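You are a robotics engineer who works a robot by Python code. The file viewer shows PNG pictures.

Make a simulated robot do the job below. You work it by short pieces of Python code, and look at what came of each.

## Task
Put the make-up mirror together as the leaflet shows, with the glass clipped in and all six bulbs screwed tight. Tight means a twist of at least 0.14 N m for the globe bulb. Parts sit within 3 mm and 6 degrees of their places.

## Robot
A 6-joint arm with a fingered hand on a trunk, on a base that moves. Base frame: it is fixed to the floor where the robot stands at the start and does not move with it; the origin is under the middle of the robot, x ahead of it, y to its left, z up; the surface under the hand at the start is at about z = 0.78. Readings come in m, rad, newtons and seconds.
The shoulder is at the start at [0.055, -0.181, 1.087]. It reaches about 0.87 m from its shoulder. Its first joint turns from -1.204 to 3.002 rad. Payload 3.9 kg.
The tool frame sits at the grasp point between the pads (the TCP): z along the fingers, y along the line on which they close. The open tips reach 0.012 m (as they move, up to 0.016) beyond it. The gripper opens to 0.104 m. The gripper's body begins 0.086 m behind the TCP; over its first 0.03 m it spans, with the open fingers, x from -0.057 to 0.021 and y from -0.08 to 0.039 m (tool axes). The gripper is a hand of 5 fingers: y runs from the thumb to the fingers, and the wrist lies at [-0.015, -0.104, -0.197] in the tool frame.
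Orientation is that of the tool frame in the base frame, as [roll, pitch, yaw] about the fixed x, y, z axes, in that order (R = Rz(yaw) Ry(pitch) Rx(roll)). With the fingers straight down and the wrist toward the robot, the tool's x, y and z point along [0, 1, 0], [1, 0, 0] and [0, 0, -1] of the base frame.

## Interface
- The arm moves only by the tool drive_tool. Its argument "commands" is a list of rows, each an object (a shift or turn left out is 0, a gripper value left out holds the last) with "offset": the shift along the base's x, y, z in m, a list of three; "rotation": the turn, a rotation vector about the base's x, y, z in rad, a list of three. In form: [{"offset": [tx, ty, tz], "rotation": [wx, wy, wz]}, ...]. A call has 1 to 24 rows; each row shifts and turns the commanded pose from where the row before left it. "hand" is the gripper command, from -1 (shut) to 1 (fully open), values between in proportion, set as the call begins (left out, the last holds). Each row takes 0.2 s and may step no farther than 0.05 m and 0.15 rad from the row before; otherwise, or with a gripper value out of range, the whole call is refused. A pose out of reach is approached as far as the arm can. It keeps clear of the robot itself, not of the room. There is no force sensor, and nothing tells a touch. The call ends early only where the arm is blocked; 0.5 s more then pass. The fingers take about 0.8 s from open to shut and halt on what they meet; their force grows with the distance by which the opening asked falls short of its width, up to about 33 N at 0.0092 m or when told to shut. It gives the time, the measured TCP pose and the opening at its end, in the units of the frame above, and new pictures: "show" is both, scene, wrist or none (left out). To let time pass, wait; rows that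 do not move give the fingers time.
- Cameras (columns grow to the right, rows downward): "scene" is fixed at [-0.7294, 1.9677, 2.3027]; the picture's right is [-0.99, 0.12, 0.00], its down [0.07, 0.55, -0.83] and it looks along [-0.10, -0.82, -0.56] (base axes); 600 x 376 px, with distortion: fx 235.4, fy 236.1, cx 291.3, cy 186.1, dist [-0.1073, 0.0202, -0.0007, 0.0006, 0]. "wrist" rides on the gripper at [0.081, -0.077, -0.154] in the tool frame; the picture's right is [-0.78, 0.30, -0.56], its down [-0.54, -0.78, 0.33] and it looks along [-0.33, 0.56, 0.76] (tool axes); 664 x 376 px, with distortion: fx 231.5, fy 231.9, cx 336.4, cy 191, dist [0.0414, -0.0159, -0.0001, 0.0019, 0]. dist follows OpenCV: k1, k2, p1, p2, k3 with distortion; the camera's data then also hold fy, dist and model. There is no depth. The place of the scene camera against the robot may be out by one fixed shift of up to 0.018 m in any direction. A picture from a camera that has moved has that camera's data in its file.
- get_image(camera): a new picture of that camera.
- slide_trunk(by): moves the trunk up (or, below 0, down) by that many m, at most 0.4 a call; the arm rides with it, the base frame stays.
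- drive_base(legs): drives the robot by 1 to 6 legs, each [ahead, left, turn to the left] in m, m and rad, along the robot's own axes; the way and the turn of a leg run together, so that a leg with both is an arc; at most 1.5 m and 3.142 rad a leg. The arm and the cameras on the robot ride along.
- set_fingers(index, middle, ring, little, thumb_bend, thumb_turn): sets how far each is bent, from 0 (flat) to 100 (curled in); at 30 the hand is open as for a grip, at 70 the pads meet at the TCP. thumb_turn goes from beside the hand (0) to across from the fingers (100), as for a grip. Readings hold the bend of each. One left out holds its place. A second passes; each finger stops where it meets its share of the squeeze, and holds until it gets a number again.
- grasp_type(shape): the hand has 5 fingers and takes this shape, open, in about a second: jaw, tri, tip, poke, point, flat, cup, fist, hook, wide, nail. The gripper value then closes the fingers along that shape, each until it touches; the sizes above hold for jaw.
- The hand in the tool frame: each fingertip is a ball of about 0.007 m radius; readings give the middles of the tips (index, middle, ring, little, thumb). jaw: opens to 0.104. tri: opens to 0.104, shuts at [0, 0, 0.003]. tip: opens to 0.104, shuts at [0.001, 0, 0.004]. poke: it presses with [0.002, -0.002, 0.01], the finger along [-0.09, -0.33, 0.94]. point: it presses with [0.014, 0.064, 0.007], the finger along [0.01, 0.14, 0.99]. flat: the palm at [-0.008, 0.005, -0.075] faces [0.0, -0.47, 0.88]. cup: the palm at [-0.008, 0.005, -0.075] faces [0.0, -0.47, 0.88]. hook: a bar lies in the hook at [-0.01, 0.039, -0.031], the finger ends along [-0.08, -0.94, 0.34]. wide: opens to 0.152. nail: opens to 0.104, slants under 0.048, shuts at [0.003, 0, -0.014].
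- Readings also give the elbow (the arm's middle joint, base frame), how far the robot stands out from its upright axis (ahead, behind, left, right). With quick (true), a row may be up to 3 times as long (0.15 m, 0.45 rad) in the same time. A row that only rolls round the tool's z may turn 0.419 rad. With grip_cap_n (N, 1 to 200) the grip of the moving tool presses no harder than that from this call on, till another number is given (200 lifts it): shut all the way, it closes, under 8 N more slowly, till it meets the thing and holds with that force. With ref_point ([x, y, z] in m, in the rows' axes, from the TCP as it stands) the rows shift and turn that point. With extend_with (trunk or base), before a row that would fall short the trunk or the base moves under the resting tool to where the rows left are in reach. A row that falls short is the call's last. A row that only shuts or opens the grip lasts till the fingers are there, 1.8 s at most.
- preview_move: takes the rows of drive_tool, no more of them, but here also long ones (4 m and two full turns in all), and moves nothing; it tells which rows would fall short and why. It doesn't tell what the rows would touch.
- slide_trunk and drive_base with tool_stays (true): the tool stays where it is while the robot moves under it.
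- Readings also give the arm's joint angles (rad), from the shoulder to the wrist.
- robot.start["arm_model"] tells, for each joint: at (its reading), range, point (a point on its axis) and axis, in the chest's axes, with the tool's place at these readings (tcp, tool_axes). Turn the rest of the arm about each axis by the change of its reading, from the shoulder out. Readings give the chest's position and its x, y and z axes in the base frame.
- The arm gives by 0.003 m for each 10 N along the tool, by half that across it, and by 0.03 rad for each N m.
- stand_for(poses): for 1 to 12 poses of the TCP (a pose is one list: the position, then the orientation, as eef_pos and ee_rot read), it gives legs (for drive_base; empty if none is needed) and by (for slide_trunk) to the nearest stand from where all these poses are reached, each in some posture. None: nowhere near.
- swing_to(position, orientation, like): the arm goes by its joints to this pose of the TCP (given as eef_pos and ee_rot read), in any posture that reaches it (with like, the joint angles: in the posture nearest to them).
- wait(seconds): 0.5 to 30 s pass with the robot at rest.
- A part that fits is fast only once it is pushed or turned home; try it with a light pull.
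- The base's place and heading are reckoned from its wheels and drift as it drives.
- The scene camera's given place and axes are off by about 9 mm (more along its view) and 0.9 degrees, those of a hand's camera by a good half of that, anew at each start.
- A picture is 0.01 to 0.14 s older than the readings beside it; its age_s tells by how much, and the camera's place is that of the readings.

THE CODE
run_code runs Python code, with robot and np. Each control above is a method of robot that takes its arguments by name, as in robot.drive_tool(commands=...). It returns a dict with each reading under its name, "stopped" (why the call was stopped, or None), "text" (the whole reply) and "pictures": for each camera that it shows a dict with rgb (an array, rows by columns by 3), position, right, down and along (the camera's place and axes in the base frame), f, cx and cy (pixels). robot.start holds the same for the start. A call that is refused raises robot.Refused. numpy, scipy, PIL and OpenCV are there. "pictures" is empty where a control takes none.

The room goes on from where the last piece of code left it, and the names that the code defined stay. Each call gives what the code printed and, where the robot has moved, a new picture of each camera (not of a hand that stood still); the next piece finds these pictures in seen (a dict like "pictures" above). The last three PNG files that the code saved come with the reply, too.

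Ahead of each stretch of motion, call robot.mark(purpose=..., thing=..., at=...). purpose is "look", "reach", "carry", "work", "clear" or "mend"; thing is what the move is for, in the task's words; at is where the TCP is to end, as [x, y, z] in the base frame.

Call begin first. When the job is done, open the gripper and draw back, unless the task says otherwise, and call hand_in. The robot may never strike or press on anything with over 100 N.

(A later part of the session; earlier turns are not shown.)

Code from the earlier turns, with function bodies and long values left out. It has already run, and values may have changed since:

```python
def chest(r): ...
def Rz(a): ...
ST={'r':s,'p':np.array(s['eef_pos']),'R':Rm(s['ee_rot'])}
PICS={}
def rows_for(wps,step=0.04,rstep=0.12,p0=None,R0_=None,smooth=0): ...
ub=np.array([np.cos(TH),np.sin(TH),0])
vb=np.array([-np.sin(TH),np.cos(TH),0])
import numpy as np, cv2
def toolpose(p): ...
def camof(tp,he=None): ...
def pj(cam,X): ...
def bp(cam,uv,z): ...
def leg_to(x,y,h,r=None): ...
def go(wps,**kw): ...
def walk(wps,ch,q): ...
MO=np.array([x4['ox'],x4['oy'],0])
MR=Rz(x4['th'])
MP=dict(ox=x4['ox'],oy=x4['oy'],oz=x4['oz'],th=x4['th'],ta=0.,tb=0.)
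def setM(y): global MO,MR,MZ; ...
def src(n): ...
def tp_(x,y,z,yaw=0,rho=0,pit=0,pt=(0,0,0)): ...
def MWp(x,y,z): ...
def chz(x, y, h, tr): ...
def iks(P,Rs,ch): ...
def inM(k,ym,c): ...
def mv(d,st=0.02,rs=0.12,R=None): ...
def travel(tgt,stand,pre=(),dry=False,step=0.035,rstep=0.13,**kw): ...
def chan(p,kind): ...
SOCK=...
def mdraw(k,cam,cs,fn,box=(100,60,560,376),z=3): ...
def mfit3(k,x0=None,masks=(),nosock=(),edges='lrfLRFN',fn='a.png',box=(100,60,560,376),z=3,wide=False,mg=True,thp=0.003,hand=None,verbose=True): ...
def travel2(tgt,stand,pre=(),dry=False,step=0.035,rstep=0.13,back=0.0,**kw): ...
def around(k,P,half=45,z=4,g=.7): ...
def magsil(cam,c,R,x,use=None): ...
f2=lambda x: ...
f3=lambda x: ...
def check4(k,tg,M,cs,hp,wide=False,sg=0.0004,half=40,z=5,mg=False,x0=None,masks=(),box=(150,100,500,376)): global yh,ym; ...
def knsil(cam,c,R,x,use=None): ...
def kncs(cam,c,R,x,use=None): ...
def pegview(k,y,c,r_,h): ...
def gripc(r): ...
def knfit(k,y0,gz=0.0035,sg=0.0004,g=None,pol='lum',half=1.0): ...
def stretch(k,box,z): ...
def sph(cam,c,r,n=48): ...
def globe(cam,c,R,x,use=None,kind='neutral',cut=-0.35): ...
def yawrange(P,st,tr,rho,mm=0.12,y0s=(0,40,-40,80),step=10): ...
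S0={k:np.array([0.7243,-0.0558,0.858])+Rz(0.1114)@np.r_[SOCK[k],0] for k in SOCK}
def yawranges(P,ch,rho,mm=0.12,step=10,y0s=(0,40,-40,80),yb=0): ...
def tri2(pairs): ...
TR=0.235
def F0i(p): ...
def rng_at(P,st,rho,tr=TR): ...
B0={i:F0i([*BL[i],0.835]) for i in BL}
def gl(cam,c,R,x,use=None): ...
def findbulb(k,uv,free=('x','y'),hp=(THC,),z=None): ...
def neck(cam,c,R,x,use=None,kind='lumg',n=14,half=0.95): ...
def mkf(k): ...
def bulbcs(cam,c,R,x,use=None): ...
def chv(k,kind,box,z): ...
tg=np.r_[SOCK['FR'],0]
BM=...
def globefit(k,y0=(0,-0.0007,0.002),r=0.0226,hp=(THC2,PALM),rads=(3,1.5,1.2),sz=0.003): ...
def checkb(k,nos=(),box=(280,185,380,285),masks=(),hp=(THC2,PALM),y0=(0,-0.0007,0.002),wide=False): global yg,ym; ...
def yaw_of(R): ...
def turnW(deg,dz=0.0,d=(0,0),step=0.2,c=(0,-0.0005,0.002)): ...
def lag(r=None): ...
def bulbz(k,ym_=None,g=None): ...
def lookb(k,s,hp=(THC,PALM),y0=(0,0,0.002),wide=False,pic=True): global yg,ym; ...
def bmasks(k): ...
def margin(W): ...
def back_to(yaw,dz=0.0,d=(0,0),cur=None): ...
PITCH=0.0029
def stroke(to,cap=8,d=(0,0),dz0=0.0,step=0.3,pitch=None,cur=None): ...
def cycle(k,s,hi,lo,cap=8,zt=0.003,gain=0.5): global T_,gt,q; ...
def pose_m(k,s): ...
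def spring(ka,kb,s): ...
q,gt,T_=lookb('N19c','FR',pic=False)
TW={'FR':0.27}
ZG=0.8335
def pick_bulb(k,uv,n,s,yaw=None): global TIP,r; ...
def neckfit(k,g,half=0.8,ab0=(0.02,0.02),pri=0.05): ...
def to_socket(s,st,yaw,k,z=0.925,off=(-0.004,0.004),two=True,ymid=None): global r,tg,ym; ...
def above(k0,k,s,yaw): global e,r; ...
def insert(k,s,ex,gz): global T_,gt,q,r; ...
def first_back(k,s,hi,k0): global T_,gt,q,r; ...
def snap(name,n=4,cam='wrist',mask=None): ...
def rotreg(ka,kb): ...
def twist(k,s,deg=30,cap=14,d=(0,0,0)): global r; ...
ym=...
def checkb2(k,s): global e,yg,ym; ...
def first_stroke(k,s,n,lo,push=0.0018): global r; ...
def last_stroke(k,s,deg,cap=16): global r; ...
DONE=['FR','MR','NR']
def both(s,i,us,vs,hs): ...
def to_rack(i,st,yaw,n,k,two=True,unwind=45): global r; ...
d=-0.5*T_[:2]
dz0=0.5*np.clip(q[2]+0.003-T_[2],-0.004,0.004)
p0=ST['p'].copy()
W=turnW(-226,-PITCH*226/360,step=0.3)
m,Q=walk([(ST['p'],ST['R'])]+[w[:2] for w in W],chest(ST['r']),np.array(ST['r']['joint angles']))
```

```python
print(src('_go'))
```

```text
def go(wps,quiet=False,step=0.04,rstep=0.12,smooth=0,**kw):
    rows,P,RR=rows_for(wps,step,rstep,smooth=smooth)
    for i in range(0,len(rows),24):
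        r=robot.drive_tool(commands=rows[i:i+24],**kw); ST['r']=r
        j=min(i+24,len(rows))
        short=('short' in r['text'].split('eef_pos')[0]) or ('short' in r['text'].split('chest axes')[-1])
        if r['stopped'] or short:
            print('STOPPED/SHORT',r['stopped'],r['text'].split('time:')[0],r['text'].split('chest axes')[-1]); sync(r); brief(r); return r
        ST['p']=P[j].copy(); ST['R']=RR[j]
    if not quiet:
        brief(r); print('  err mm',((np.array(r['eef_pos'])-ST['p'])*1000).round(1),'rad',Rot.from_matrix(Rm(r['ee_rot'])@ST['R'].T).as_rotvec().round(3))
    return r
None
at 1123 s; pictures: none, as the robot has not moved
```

```python
def prev(W):
    rows,P,RR=rows_for(W,0.04,0.12,smooth=0); t=robot.preview_move(commands=rows[:24])['text']; return len(rows),t[:600]
for lo in (-99,-101,-104):
    p0=ST['p'].copy(); pre=[mv([d[0]/2,d[1]/2,dz0/2]),mv([d[0],d[1],dz0]),mv([d[0],d[1],dz0])]
    ST['p']=pre[-1][0]; W=turnW(lo-125,PITCH*(lo-125)/360,step=0.3); ST['p']=p0
    print(lo,prev(pre+W))
print(ST['r']['joint angles'], ST['r']['chest position'] if 'chest position' in ST['r'] else list(ST['r'].keys()))
```

```text
-99 (17, 'every row is in reach\nfingertips at the last pose, as now bent (base frame): [[0.801, 0.06, 0.854], [0.783, 0.063, 0.854], [0.774, 0.106, 0.913], [0.763, 0.109, 0.92], [0.803, 0.132, 0.855]]')
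-101 (17, 'every row is in reach\nfingertips at the last pose, as now bent (base frame): [[0.8, 0.06, 0.854], [0.782, 0.063, 0.854], [0.774, 0.107, 0.913], [0.763, 0.11, 0.92], [0.804, 0.131, 0.855]]')
-104 (17, 'every row is in reach\nfingertips at the last pose, as now bent (base frame): [[0.798, 0.06, 0.854], [0.78, 0.064, 0.854], [0.775, 0.108, 0.913], [0.764, 0.112, 0.92], [0.806, 0.131, 0.855]]')
[0.529, 0.871, 0.0, 0.651, 1.36, -1.559, -1.791] [0.1107, -0.0018, 1.3313]
at 1123 s; pictures: scene, wrist
```

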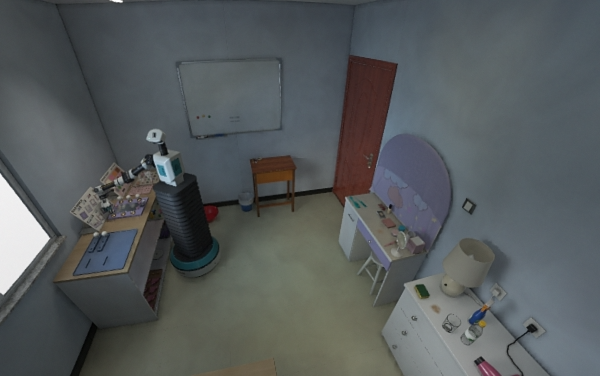

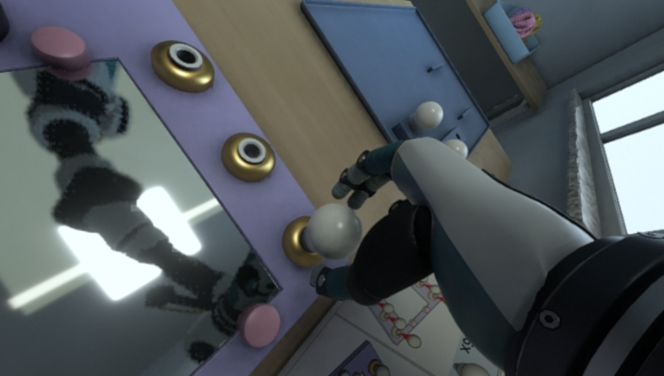

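```python
margin0=margin
def margin(W):
    m=margin0(W)
    if m<0.05:
        rows,P,RR=rows_for(W,0.04,0.12,smooth=0)
        if len(rows)<=24:
            t=robot.preview_move(commands=rows)['text']; print('model margin',round(float(m),2),'| preview:',t.split('\n')[0][:300])
            if t.startswith('every row is in reach'): return np.float64(0.051)
    return m
ok=cycle('Q9','FL',124,-101); print(ok)
```

```text
model margin -2.93 | preview: every row is in reach
yaw -101.0 lag mm [-1.3  2.7  1.7] mrad [6. 5. 1.] gap 0.0385 q [ 0.71  0.51  0.    0.55 -0.02 -1.83  2.42]
tips [[9.1, 25.3, 4.7], [-8.9, 24.0, 3.3], [0.1, -27.8, 2.5]] z [0.8526 0.8541 0.8554]
Q9e 5 tcp [0.7977 0.0963 0.8575] err mm [0.1739 1.5854 1.5923] rot err [ 0.0038  0.0019 -0.0015]
   in hand at end [ 0.4 -0.9  4.2] [ 1.  -0.8  3.5] 27.1
margin 0.06
Q9 9 tcp [0.7949 0.0954 0.8569] err mm [-2.4374 -0.2206  0.9847] rot err [-0.0007  0.0035  0.0056]
n 147 med 0.154 ox=715.41(0.08) oy=-33.20(0.04) oz=801.51(0.15) th=153.70(0.42) ta=3.35(1.35) tb=-2.42(1.10)
Q9 globe height 52.06 miss [-0.43  0.15] in hand [ 0.5 -0.2  2.7] (51, 0.16) tcp [-0.1  0.6 54.8]
True
at 1133 s; pictures: scene, wrist, a.png
```

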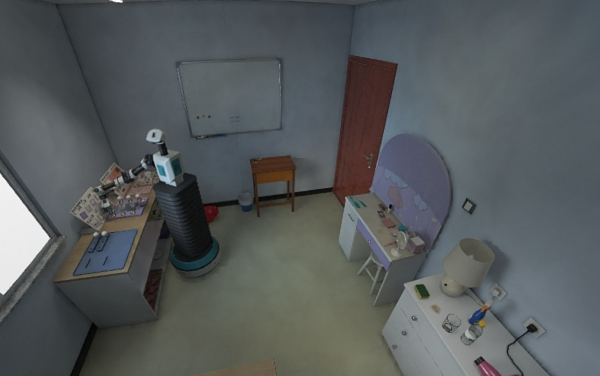

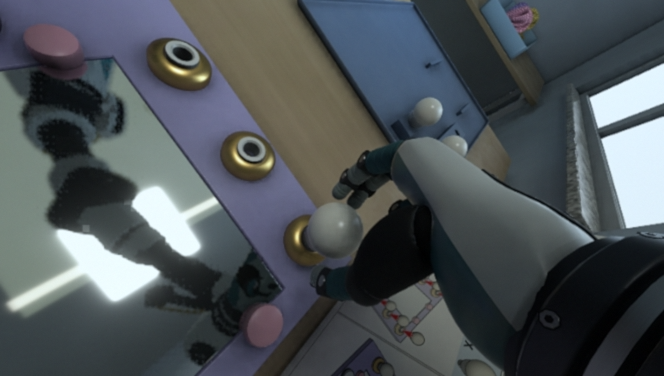

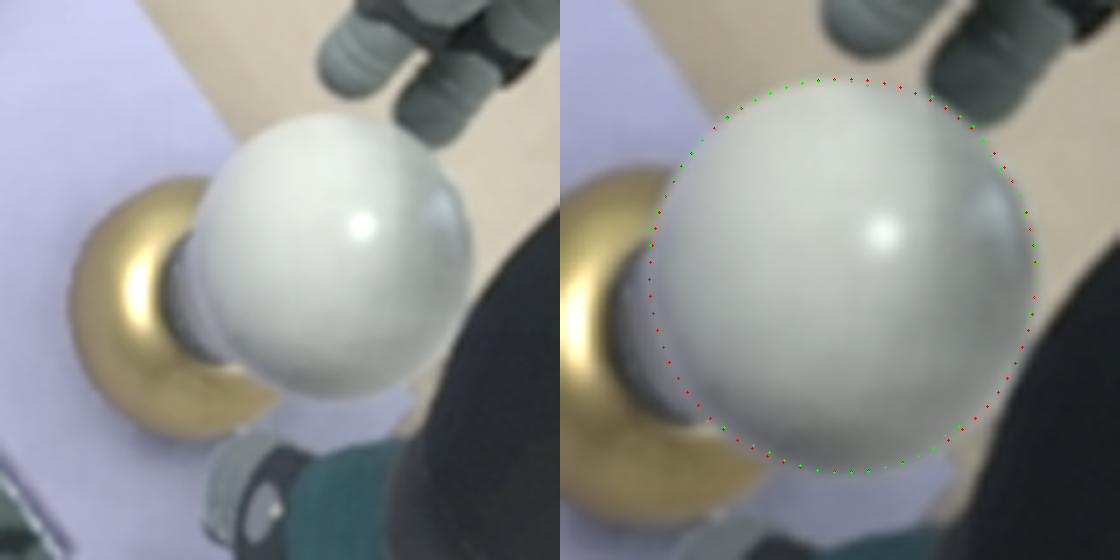

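```python
res=last_stroke('Q10','FL',226,cap=15); print(res)
```

```text
model margin 0.03 | preview: every row is in reach
margin 0.05 22
yaw -102.0 lag mm [-4.6  2.3  1.5] mrad [-7.  5.  7.] gap 0.0336 q [ 0.73  0.5   0.    0.51 -0.04 -1.82  2.43]
tips [[9.2, 25.5, 3.7], [-8.8, 21.6, 3.1], [-3.0, -23.0, 1.8]] z [0.8524 0.8531 0.8542]
Q10b 10 tcp [0.7965 0.0953 0.8566] err mm [-1.0857  0.8257  2.017 ] rot err [-0.0076 -0.0007  0.0059]
yaw -102.0 lag mm [-0.5  1.9  2.2] mrad [2. 3. 4.] gap 0.0577 q [ 0.73  0.51  0.    0.5  -0.03 -1.81  2.44]
Q10c 11 tcp [0.7999 0.0938 0.8552] err mm [ 2.3212 -0.6453  0.5652] rot err [ 0.0042 -0.0023  0.0016]
camera: shift mm [ 2.6 -0.7 -0.4] turn mrad [ 9.5 -9.3 -3.6] -> twist N m 0.12 | readings [ 9.  -1.9 -3. ]
flow: n 258 shift [ 3.4 -0.5  0.2] turn mrad [10.3 -3.9 -5. ] -> twist N m 0.17 res 0.3
(np.float64(0.11978091434805446), np.float64(0.1652092324289054))
at 1141 s; pictures: scene, wrist, a.png
```

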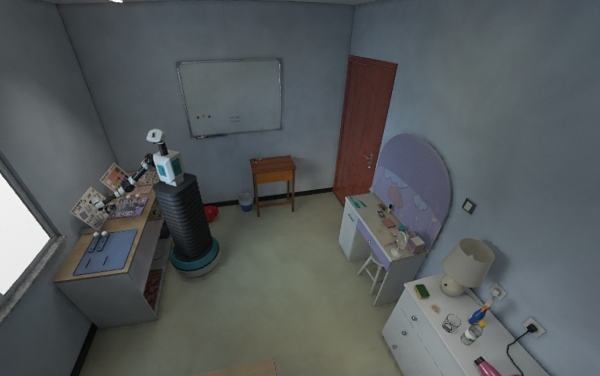

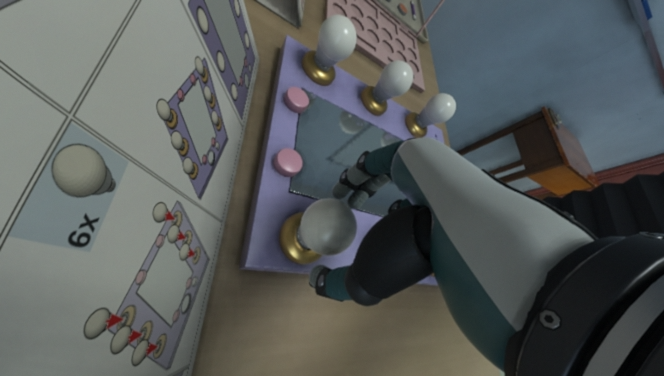

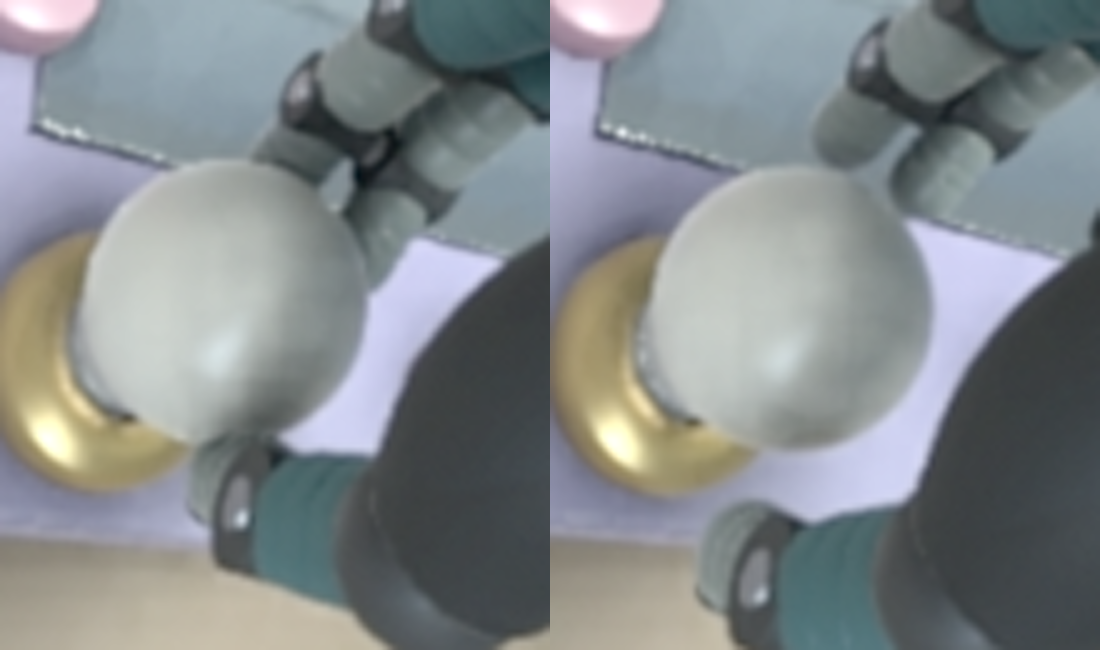

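```python
for n in ['spring','rotreg','mfit3','minit']: print(src(n))
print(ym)
y2=mfit3('Q10c',masks=[BM]+bmasks('Q10c'),mg=False,nosock=tuple(DONE)+('FL',),fn='b.png',wide=True,box=(150,0,550,376),z=2)
g=globefit('Q10c',(0.003,0,0.003),rads=(5,2.5,1.5,1.2)); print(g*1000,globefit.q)
print('tcp',(inM('Q10c',y2,[0,0,0])[0]-tg)*1000)
```

```text
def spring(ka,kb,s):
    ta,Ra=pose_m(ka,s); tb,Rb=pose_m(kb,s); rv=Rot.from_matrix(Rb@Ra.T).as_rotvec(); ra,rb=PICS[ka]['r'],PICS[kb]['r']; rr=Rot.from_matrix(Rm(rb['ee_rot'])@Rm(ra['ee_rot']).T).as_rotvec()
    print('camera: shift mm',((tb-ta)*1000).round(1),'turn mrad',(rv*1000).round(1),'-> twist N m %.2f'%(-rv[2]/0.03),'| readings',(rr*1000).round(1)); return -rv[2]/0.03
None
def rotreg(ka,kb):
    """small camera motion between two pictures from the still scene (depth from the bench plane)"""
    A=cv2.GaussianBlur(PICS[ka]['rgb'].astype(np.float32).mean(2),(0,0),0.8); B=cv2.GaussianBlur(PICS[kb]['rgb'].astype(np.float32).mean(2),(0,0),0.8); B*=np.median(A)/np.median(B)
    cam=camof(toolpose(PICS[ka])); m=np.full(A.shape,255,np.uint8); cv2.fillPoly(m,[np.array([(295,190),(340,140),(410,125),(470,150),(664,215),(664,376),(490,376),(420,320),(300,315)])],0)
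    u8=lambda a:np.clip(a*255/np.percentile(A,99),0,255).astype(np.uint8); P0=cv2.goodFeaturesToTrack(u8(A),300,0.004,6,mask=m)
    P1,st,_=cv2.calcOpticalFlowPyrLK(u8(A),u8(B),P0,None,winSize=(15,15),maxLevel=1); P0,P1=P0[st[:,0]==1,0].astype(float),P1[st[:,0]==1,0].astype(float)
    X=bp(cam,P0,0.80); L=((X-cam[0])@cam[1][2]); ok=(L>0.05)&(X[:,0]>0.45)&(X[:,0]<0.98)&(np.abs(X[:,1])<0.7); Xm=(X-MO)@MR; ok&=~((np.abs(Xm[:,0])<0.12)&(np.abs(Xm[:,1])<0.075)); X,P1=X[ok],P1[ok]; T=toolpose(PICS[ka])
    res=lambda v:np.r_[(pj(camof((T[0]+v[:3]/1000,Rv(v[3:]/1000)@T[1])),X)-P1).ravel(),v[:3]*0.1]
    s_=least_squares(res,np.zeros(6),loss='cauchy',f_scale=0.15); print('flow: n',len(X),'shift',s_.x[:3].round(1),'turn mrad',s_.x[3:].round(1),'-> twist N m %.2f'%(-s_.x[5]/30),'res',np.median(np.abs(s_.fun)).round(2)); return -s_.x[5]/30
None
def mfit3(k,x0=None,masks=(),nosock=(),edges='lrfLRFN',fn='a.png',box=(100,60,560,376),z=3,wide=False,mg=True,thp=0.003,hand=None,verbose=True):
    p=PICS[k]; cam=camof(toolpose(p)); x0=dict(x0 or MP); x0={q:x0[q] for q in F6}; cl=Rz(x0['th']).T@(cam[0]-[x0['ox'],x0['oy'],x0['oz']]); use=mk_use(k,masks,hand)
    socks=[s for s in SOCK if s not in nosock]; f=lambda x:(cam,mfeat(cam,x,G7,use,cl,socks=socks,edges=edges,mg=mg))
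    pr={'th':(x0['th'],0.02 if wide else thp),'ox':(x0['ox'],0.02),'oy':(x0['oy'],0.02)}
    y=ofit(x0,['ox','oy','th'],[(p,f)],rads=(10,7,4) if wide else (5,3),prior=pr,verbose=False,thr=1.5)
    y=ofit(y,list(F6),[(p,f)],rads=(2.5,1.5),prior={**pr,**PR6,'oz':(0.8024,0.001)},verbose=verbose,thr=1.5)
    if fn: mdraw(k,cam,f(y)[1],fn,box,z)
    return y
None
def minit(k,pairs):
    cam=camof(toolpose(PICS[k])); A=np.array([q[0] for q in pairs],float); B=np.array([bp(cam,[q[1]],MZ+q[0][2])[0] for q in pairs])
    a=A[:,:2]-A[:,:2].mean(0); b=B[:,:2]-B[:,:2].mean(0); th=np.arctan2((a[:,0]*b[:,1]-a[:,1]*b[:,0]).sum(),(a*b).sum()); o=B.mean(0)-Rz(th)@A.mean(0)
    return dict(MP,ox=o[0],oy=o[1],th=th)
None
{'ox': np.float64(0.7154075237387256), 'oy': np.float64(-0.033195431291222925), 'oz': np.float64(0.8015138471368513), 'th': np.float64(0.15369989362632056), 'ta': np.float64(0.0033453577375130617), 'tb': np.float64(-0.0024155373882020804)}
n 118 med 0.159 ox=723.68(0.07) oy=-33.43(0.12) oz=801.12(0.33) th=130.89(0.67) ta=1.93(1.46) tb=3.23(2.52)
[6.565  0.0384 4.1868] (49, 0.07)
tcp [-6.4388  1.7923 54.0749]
at 1141 s; pictures: b.png
```

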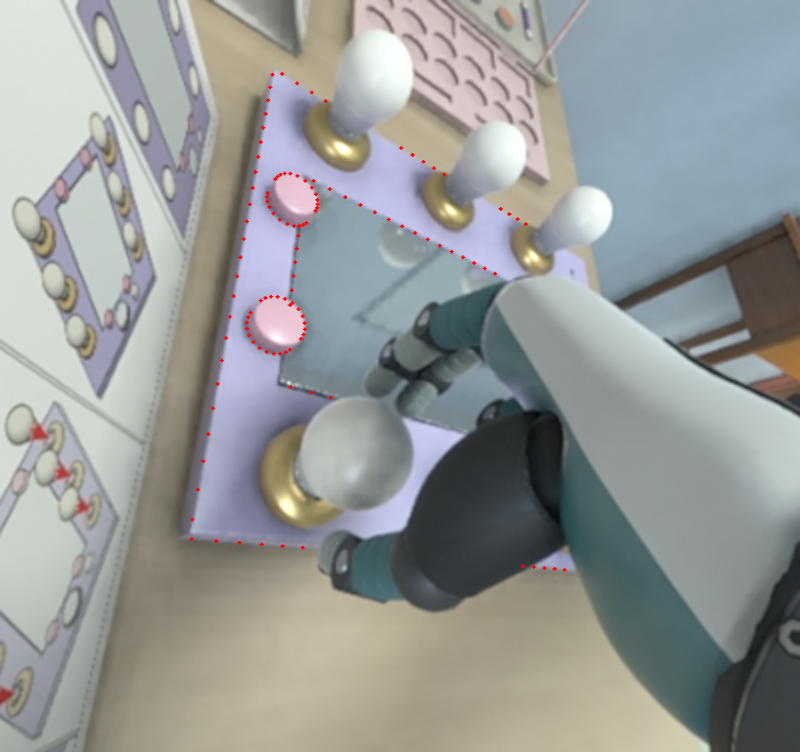

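```python
for k in ('Q8e','Q9e','Q10b','Q10c'):
    y=mfit3(k,x0=y2,masks=[BM]+bmasks(k),mg=False,nosock=tuple(DONE)+('FL',),fn=None,wide=True); print(k,((inM(k,y,[0,0,0])[0]-tg)*1000).round(1))
print(TW)
```

```text
n 117 med 0.18 ox=719.09(0.08) oy=-31.52(0.13) oz=801.65(0.34) th=154.63(0.67) ta=0.71(1.40) tb=-3.89(2.55)
Q8e [ 0.7 -2.1 57.9]
n 116 med 0.176 ox=718.67(0.08) oy=-30.77(0.12) oz=801.60(0.34) th=153.98(0.61) ta=0.10(1.34) tb=-4.44(2.65)
Q9e [-0.6 -1.1 55.5]
n 120 med 0.153 ox=723.37(0.06) oy=-32.41(0.13) oz=801.68(0.34) th=131.24(0.70) ta=1.47(1.31) tb=-4.05(2.46)
Q10b [-9.   2.5 54.5]
n 118 med 0.17 ox=723.67(0.07) oy=-33.41(0.12) oz=800.97(0.32) th=130.72(0.67) ta=2.31(1.43) tb=2.26(2.52)
Q10c [-6.4  1.8 54.1]
{'FR': 0.27, 'MR': 0.23, 'NR': 0.35}
at 1141 s; pictures: none, as the robot has not moved
```

```python
setM(dict(y2,ta=0,tb=0)); T_=inM('Q10c',y2,[0,0,0])[0]-tg
r=back_to(-20,dz=0.0,d=(-T_[0]-0.0003,-T_[1]+0.0003)); lag(); q,gt,T_=lookb('Q11','FL',wide=True); setM(dict(ym,ta=0,tb=0))
```

```text
model margin 0.0 | preview: every row is in reach
margin 0.05
Traceback (most recent call last):
  File "code647", line 2, in <module>
    r=back_to(-20,dz=0.0,d=(-T_[0]-0.0003,-T_[1]+0.0003)); lag(); q,gt,T_=lookb('Q11','FL',wide=True); setM(dict(ym,ta=0,tb=0))
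  File "code601", line 21, in back_to
    return go([(ST['p'],ST['R'])]+W,hand=0.08,quiet=True)
  File "code277", line 3, in go
    r=_go(wps,**kw); t=r['text']; a=t.split('time:')[0].strip(); b=t.split('chest axes')[-1].split('\n',1)
  File "code165", line 6, in go
    r=robot.drive_tool(commands=rows[i:i+24],**kw); ST['r']=r
Refused: row 2 steps farther than a row can; nothing moved
at 1141 s; pictures: scene, wrist
```

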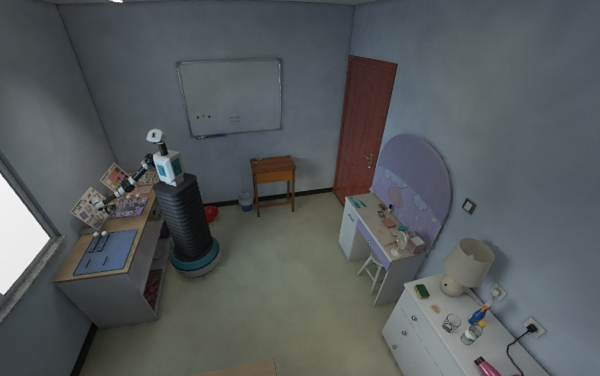

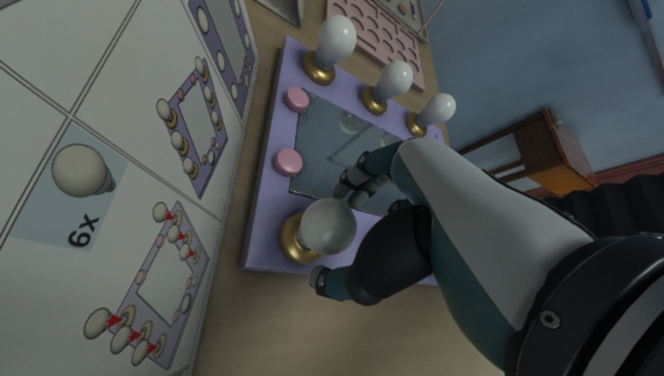

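```python
p0,R0=ST['p'].copy(),ST['R'].copy()
W1=turnW(16,0,(-T_[0]-0.0005,-T_[1]+0.0005),step=0.145); ST['p'],ST['R']=W1[-1][:2]; W2=turnW(60-yaw_of(ST['R']),0,step=0.38); ST['p'],ST['R']=p0,R0
print(margin(W1+W2))
r=go(W1+W2,hand=0.1,quiet=True); lag(); q,gt,T_=lookb('Q11','FL',wide=True); setM(dict(ym,ta=0,tb=0))
```

```text
model margin 0.0 | preview: every row is in reach
0.051
yaw 60.0 lag mm [0.5 1.7 1.3] mrad [-4.  2.  7.] gap 0.0577 q [-0.29  1.08  0.    1.48  1.14 -0.6  -0.06]
Q11 9 tcp [0.8019 0.0967 0.8549] err mm [-2.0638  1.7742  0.3091] rot err [-0.0014  0.0073  0.0056]
n 76 med 0.162 ox=719.43(0.09) oy=-32.72(0.04) oz=801.71(0.33) th=129.91(0.62) ta=2.59(2.58) tb=-1.37(1.90)
Q11 globe height 49.79 miss [-0.09  0.79] in hand [-1.2 -2.1  3. ] (40, 0.18) tcp [ 0.2  3.2 52.8]
at 1144 s; pictures: scene, wrist, a.png
```

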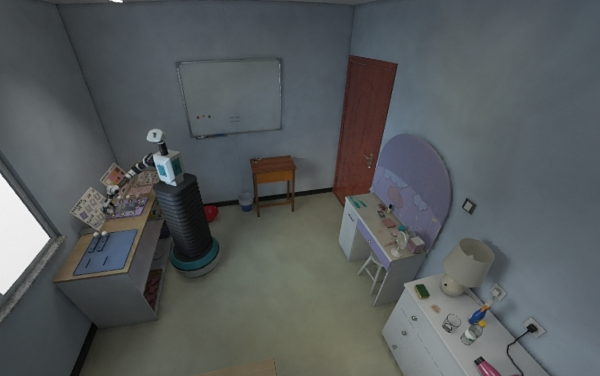

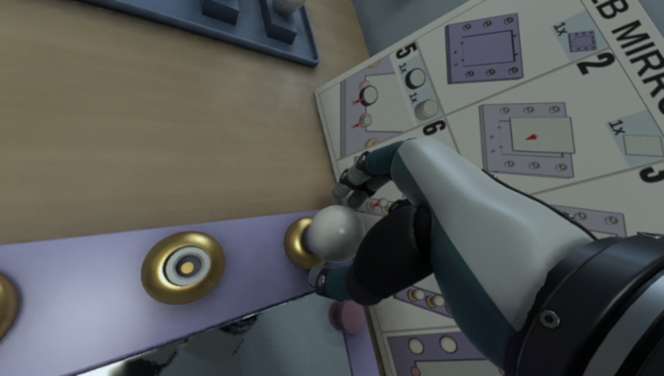

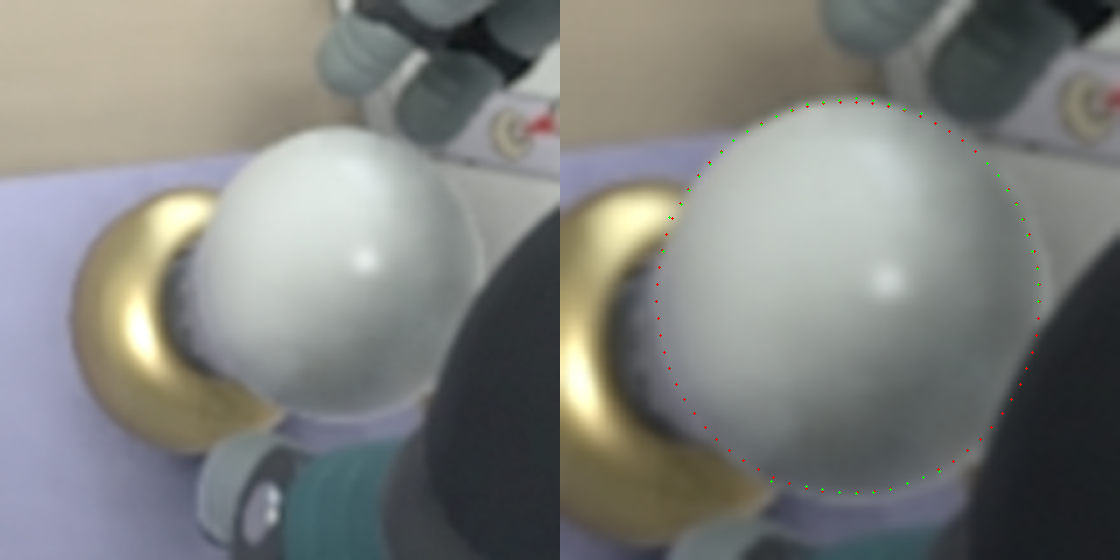

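```python
dd=MR.T@(ST['R']@np.array([-0.0016,-0.0012,0])); print(dd)
res=twist('Q12','FL',35,cap=15,d=(dd[0],dd[1],0)); print(res)
```

```text
[ 0.0005 -0.0019  0.    ]
yaw 25.0 lag mm [ 0.6 -1.4  1.7] mrad [-4. -6. 19.] gap 0.033 q [-0.29  0.94  0.    1.56  0.4  -0.8   0.93]
tips [[10.2, 24.3, 3.8], [-8.7, 22.1, 4.1], [-4.9, -26.8, 3.1]] z [0.8524 0.8522 0.8533]
Q12b 11 tcp [0.8042 0.0925 0.857 ] err mm [-0.762  -0.3199  2.3532] rot err [ 0.0003 -0.0023  0.0171]
yaw 25.0 lag mm [-2.   1.8  1.8] mrad [-1.  7.  4.] gap 0.0571 q [-0.28  0.93  0.    1.56  0.41 -0.82  0.93]
Q12c 11 tcp [0.8034 0.0965 0.8571] err mm [-1.5877  3.6732  2.4355] rot err [0.0035 0.0074 0.0035]
camera: shift mm [-2.   3.   0.1] turn mrad [  2.4  10.2 -14.1] -> twist N m 0.47 | readings [  2.9  12.5 -15. ]
flow: n 121 shift [-2.9  2.8 -0.4] turn mrad [  2.8  -0.2 -10.9] -> twist N m 0.36 res 0.28
(np.float64(0.47050715408793564), np.float64(0.364499136456018))
at 1148 s; pictures: scene, wrist, a.png
```

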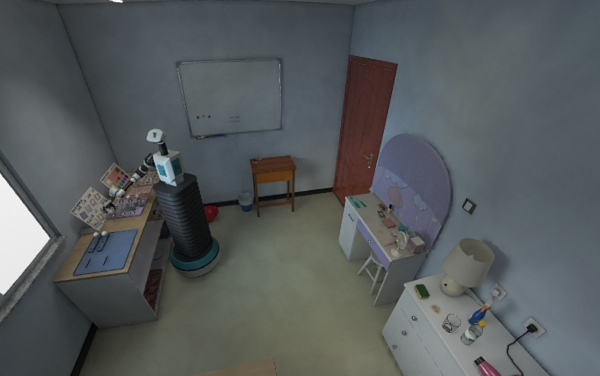

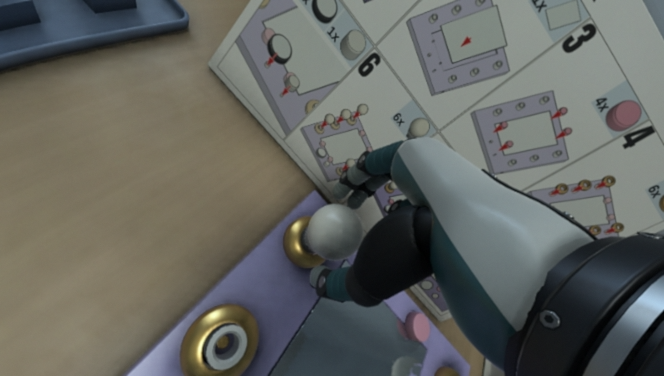

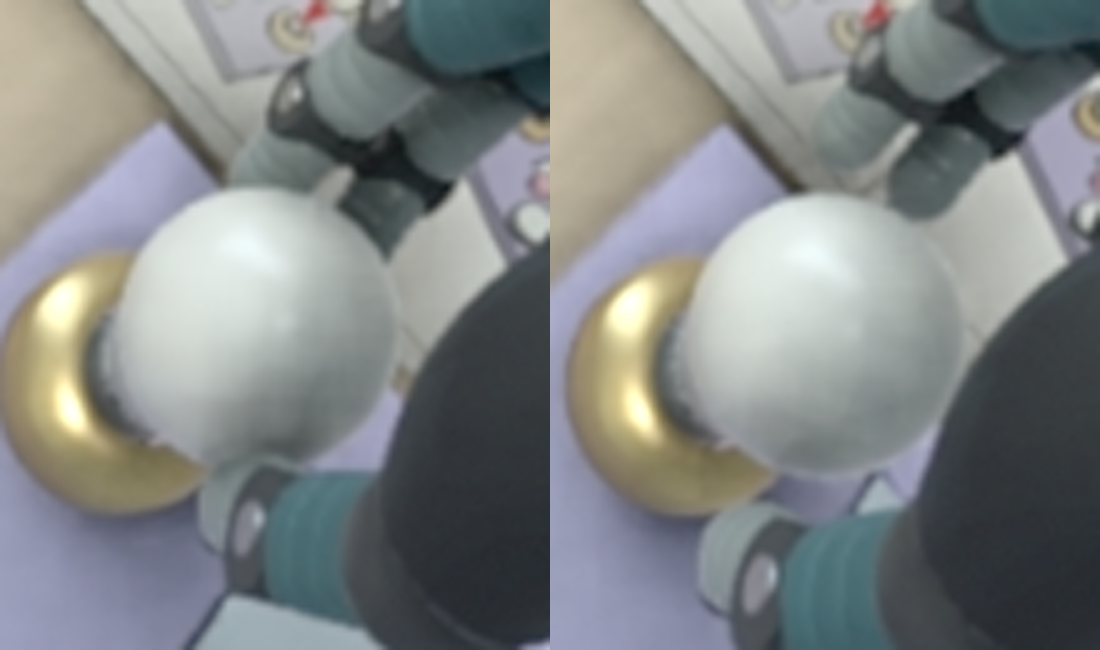

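```python
DONE.append('FL'); TW['FL']=0.36
for n in ['F0','F0i','uvh','setM','rng_at','findbulb','to_cam','bmasks','MWp']: 
    try: print(src(n))
    except Exception as e: print(n,'??',e)
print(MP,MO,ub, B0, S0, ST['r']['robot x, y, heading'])
y=mfit3('Q12c',masks=[BM]+bmasks('Q12c'),mg=False,nosock=tuple(DONE),fn='b.png',wide=True,box=(0,0,664,376),z=2)
```

```text
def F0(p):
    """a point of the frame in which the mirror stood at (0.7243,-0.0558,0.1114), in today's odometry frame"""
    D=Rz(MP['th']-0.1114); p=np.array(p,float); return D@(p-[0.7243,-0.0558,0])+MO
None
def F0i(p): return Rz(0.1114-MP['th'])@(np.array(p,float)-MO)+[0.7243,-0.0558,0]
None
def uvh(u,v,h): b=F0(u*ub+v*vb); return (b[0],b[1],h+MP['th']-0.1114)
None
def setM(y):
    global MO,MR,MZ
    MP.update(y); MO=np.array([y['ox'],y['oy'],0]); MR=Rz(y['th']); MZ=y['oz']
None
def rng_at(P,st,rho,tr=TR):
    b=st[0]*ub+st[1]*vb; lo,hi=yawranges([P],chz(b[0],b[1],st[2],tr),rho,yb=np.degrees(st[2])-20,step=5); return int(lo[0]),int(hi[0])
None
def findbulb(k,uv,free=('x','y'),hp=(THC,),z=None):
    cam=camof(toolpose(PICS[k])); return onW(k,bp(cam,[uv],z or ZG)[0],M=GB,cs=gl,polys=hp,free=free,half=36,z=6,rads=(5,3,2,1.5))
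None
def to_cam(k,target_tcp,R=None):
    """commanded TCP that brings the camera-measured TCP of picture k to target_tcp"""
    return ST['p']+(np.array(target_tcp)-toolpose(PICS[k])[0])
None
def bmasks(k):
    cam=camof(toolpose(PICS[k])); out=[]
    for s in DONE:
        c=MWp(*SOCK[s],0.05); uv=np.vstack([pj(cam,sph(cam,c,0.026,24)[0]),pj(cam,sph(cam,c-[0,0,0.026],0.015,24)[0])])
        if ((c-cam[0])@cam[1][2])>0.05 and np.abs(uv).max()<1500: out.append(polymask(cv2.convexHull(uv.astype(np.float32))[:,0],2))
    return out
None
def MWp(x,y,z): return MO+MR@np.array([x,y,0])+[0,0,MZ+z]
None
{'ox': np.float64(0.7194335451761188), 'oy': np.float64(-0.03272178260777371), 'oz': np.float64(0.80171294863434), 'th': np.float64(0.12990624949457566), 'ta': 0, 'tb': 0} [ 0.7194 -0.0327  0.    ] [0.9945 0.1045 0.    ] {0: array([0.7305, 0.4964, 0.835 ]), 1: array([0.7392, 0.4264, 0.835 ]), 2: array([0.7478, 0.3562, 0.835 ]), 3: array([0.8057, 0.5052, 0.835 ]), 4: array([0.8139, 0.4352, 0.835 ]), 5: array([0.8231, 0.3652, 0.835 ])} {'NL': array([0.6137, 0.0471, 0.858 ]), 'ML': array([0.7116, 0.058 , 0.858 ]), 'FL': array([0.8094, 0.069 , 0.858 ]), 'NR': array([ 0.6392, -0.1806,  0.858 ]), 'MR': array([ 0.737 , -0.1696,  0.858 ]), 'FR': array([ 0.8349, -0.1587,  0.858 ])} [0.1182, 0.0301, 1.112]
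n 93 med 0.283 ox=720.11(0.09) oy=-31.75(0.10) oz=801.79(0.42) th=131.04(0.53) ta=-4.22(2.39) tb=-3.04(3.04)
at 1148 s; pictures: b.png
```

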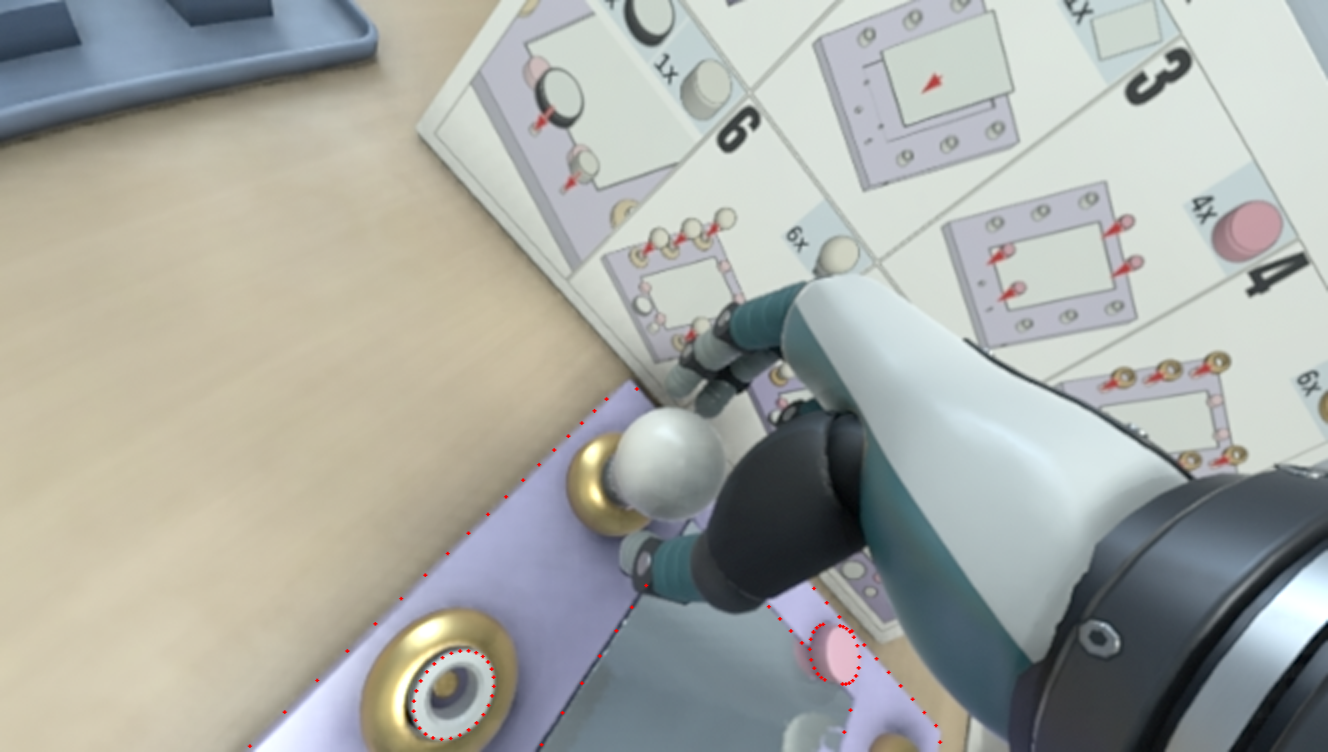

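```python
old=dict(ox=0.7157,oy=-0.0334,th=0.1530); new=dict(ox=0.7198,oy=-0.0325,th=0.1305)
REF=np.r_[(Rz(0.1114-old['th'])@np.array([new['ox']-old['ox'],new['oy']-old['oy'],0]))[:2]+[0.7243,-0.0558],0.1114+new['th']-old['th']]
def F0(p): return Rz(MP['th']-REF[2])@(np.array(p,float)-[REF[0],REF[1],0])+MO
def F0i(p): return Rz(REF[2]-MP['th'])@(np.array(p,float)-MO)+[REF[0],REF[1],0]
def uvh(u,v,h): b=F0(u*ub+v*vb); return (b[0],b[1],h+MP['th']-REF[2])
setM(dict(MP,**new)); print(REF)
cam=camof(toolpose(PICS['Q9']))
for i,uv in ((2,(428,111)),(5,(455,151))):
    c=F0(B0[i]); print(i,c.round(4),pj(cam,c[None]).round(1),bp(cam,[uv],ZG)[0].round(4))
S0['ML']=F0i(MWp(*SOCK['ML'],0.056)); S0['NL']=F0i(MWp(*SOCK['NL'],0.056)); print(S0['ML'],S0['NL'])
b=ST['r']['robot x, y, heading']; bb=F0i([b[0],b[1],0]); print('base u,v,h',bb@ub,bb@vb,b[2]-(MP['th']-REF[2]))
print(src('yawranges')); print(src('chz'))
```

```text
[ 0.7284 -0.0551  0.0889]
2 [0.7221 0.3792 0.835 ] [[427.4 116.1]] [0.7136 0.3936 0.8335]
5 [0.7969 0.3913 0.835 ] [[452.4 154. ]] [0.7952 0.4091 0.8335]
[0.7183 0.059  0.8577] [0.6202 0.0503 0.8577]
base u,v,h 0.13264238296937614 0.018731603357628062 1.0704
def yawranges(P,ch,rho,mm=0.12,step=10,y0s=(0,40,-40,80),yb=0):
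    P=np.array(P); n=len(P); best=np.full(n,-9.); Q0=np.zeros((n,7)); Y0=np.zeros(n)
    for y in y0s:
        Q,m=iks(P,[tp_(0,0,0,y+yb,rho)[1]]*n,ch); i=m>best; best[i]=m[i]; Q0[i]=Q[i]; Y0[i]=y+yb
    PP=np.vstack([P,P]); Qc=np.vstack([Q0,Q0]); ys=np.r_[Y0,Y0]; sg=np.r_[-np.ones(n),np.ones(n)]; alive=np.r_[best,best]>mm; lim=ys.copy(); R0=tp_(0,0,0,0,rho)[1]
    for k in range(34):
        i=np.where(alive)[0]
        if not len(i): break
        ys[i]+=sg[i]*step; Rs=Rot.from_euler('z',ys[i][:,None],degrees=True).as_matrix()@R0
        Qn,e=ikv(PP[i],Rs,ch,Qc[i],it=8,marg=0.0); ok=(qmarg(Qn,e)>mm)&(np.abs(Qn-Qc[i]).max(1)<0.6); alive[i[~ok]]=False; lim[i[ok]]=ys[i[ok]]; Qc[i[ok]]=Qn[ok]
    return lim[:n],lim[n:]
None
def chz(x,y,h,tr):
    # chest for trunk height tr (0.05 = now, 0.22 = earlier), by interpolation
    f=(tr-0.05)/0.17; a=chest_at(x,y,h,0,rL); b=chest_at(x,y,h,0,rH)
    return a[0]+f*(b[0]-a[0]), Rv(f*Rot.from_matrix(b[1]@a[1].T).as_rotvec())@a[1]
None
at 1148 s; pictures: none, as the robot has not moved
```

```python
b5=B0[5]+[-0.002,0.012,0]
for st in [(0.135,0.14,0.8),(0.135,0.15,0.8),(0.135,0.16,0.8),(0.135,0.14,0.85),(0.135,0.16,0.75),(0.135,0.18,0.75),(0.135,0.18,0.7),(0.135,0.2,0.7),(0.135,0.2,0.65)]:
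    print(st,'sock',rng_at(S0['ML'],st,-0.3),'up',rng_at(S0['ML']+[0,0,0.07],st,-0.3),'pick',rng_at(b5,st,-0.3),'pick up',rng_at(b5+[0,0,0.09],st,-0.3))
```

```text
(0.135, 0.14, 0.8) sock (-74, 145) up (85, 140) pick (25, 25) pick up (-14, 75)
(0.135, 0.15, 0.8) sock (-74, 145) up (85, 140) pick (20, 45) pick up (-19, 80)
(0.135, 0.16, 0.8) sock (-74, 40) up (90, 140) pick (10, 50) pick up (-24, 80)
(0.135, 0.14, 0.85) sock (-71, 38) up (98, 148) pick (13, 53) pick up (-21, 83)
(0.135, 0.16, 0.75) sock (-77, 142) up (77, 137) pick (22, 22) pick up (-17, 72)
(0.135, 0.18, 0.75) sock (-82, 142) up (77, 137) pick (12, 47) pick up (-22, 77)
(0.135, 0.18, 0.7) sock (-84, 140) up (70, 130) pick (20, 20) pick up (-14, 75)
(0.135, 0.2, 0.7) sock (-84, 140) up (-59, 5) pick (15, 45) pick up (-24, 75)
(0.135, 0.2, 0.65) sock (-87, 142) up (-62, 127) pick (17, 17) pick up (-17, 72)
at 1148 s; pictures: none, as the robot has not moved
```

```python
def trial(st,bp_,sp,ypick,hi,lo,tr=TR):
    b=st[0]*ub+st[1]*vb; ch=chz(b[0],b[1],st[2],tr); P=lambda p,y,dz=0:(np.array(p)+[0,0,dz],tp_(0,0,0,y,-0.3)[1])
    Q,m=iks([bp_+[0,0,0.07]],[P(bp_,ypick)[1]],ch); q=Q[0]; out=[]
    for W in ([P(bp_,ypick,0.07),P(bp_,ypick)],[P(bp_,ypick),P(bp_,ypick,0.09),P(sp,hi-8,0.068),P(sp,hi,0.02),P(sp,hi,0.004)],[P(sp,y,-0.002) for y in np.linspace(hi,lo,12)]):
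        ms,Qs=walk(W,ch,q); q=Qs[-1]; out.append((round(float(ms.min()),2),round(float(np.abs(Qs[:,5]).min()),2),round(float(ms[0]),2),round(float(ms[-1]),2)))
    return out
for st,yp,hi,lo in [((0.135,0.15,0.8),35,146,-80),((0.135,0.14,0.8),35,146,-80),((0.125,0.15,0.8),35,146,-80),((0.135,0.18,0.75),33,142,-85),((0.135,0.17,0.75),33,142,-85),((0.135,0.2,0.7),33,138,-89),((0.135,0.22,0.65),30,135,-92),((0.135,0.25,0.6),30,130,-97)]:
    print(st,trial(st,b5,S0['ML'],yp,hi,lo))
```

```text
(0.135, 0.15, 0.8) [(0.15, 0.73, 0.32, 0.15), (0.13, 0.73, 0.15, 0.14), (0.1, 0.46, 0.15, 0.1)]
(0.135, 0.14, 0.8) [(0.12, 0.7, 0.3, 0.12), (0.12, 0.7, 0.12, 0.14), (0.1, 0.51, 0.15, 0.1)]
(0.125, 0.15, 0.8) [(0.07, 0.66, 0.28, 0.07), (0.07, 0.66, 0.07, 0.13), (0.12, 0.51, 0.14, 0.12)]
(0.135, 0.18, 0.75) [(0.17, 0.75, 0.33, 0.17), (0.12, 0.75, 0.17, 0.14), (0.11, 0.5, 0.15, 0.11)]
(0.135, 0.17, 0.75) [(0.14, 0.73, 0.32, 0.14), (0.12, 0.73, 0.14, 0.14), (0.1, 0.55, 0.15, 0.1)]
(0.135, 0.2, 0.7) [(0.16, 0.75, 0.33, 0.16), (0.12, 0.75, 0.16, 0.14), (0.12, 0.58, 0.15, 0.12)]
(0.135, 0.22, 0.65) [(0.14, 0.73, 0.3, 0.14), (0.12, 0.73, 0.14, 0.15), (0.14, 0.66, 0.17, 0.14)]
(0.135, 0.25, 0.6) [(0.15, 0.74, 0.3, 0.15), (-0.02, 0.74, 0.15, -0.02), (-2.86, 0.88, -0.03, 0.16)]
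at 1148 s; pictures: none, as the robot has not moved
```

```python
B0[5]=b5; B0[2]=B0[2]+[-0.006,0.012,0]
c=F0(B0[5]); t=tp_(c[0]-0.003,c[1]-0.002,0.905,32,-0.3); st5=(0.132,0.22,0.65)
W0=turnW(20,0.05,step=0.145)
travel2(t,uvh(*st5),pre=W0,dry=True); travel(t,uvh(*st5),pre=W0,dry=True); print(uvh(*st5),leg_to(*uvh(*st5)))
```

```text
arm to [0.69  0.474 0.905] yaw 56.1 margin 0.2 hand path x [0.69 0.71 0.72 0.74 0.75 0.75 0.76 0.77 0.78 0.79] base u max 0.125
NOT MOVED
arm to [0.69  0.474 0.905] yaw 56.1 margin 0.2 hand path x [0.69 0.7  0.72 0.73 0.74 0.76 0.77 0.78 0.79] base u max 0.121
NOT MOVED
(np.float64(0.08821990955543191), np.float64(0.22912405462608285), np.float64(0.6916)) [0.13854772602902268, 0.14803999423179565, -0.4204000000000001]
at 1148 s; pictures: none, as the robot has not moved
```

```python
to_rack(5,st5,32,5,'R1',two=False,unwind=20)
```

```text
arm to [0.69  0.474 0.905] yaw 56.1 margin 0.19 hand path x [0.69 0.7  0.72 0.73 0.74 0.76 0.77 0.78 0.79] base u max 0.121
t 1154.8 pos [0.7874, 0.4113, 0.9043] rot [-3.132, -0.003, 2.137] gap 0.0579 q [0.737, 0.117, 0.0, 0.918, 0.054, -1.016, 0.061] stopped None
[0.0881, 0.2256, 0.686] 
R1 9 tcp [0.7875 0.4104 0.9041] err mm [ 0.0727 -0.9429 -0.212 ] rot err [ 0.0009  0.0035 -0.0005]
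expect at [[309.0471 244.3643]]
at 1155 s; pictures: scene, wrist, a.png
```

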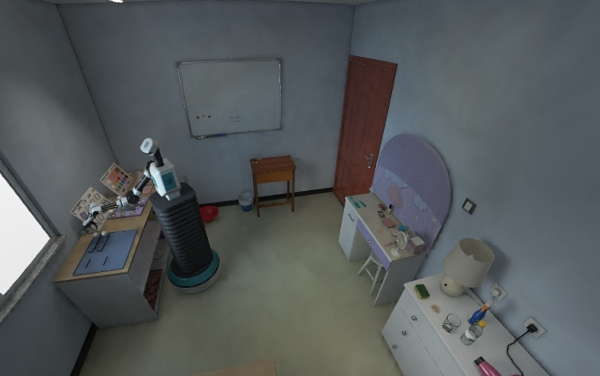

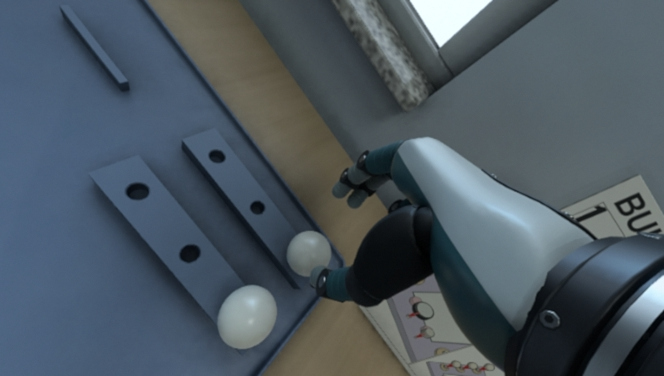

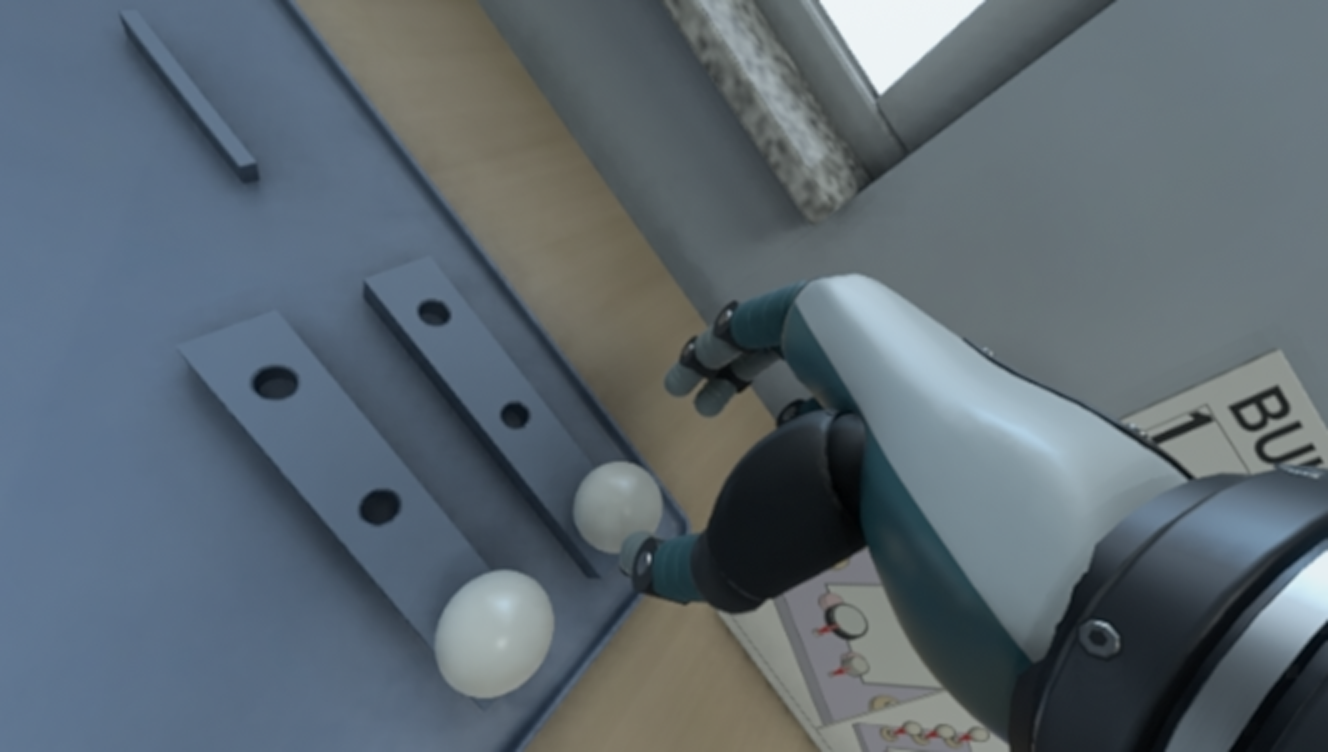

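```python
c2=findbulb('R1',(247,317)); c5=findbulb('R1',(309,254)); print(c2,F0(B0[2]),c5,F0(B0[5]))
ok=pick_bulb('R1',(309,254),5,'ML'); print(ok)
```

```text
n 48 med 0.298 x=1.32(0.06) y=0.77(0.08)
n 39 med 0.284 x=0.20(0.12) y=1.55(0.12)
[0.7155 0.3838 0.8335] [0.7156 0.3909 0.835 ] [0.79   0.3964 0.8335] [0.7944 0.4032 0.835 ]
n 39 med 0.284 x=0.20(0.12) y=1.55(0.12)
[0.79   0.3964 0.8335]
R1d 9 tcp [0.7905 0.3988 0.8367] err mm [-0.0721  1.0332 -0.0125] rot err [ 0.0027  0.0008 -0.0007]
n 31 med 0.225 x=0.71(0.22) y=-1.50(0.21) z=0.93(0.55)
tips [[9.1, 25.3, 4.4], [-9.5, 25.5, 4.3], [0.0, -28.1, 3.1]] z [0.8339 0.834  0.8354]
R1g 7 tcp [0.7906 0.3985 0.8378] err mm [ 0.0531  0.7759 -0.0309] rot err [0.0037 0.0008 0.0001]
tips [[9.1, 25.3, 4.4], [-7.4, 24.7, 3.6], [0.0, -28.1, 3.1]] z [0.8837 0.8845 0.8852]
R1l 11 tcp [0.7894 0.3963 0.8868] err mm [-1.1734 -1.4544 -0.9655] rot err [ 0.0041  0.0019 -0.0018]
n 28 med 0.095 x=0.58(0.29) y=-2.04(0.41) z=1.88(0.76) a=41.89(11.81) b=-10.59(9.25)
lifted [-0.4 -0.5  4.7] (35, 0.12)
True
at 1160 s; pictures: scene, wrist, a.png
```

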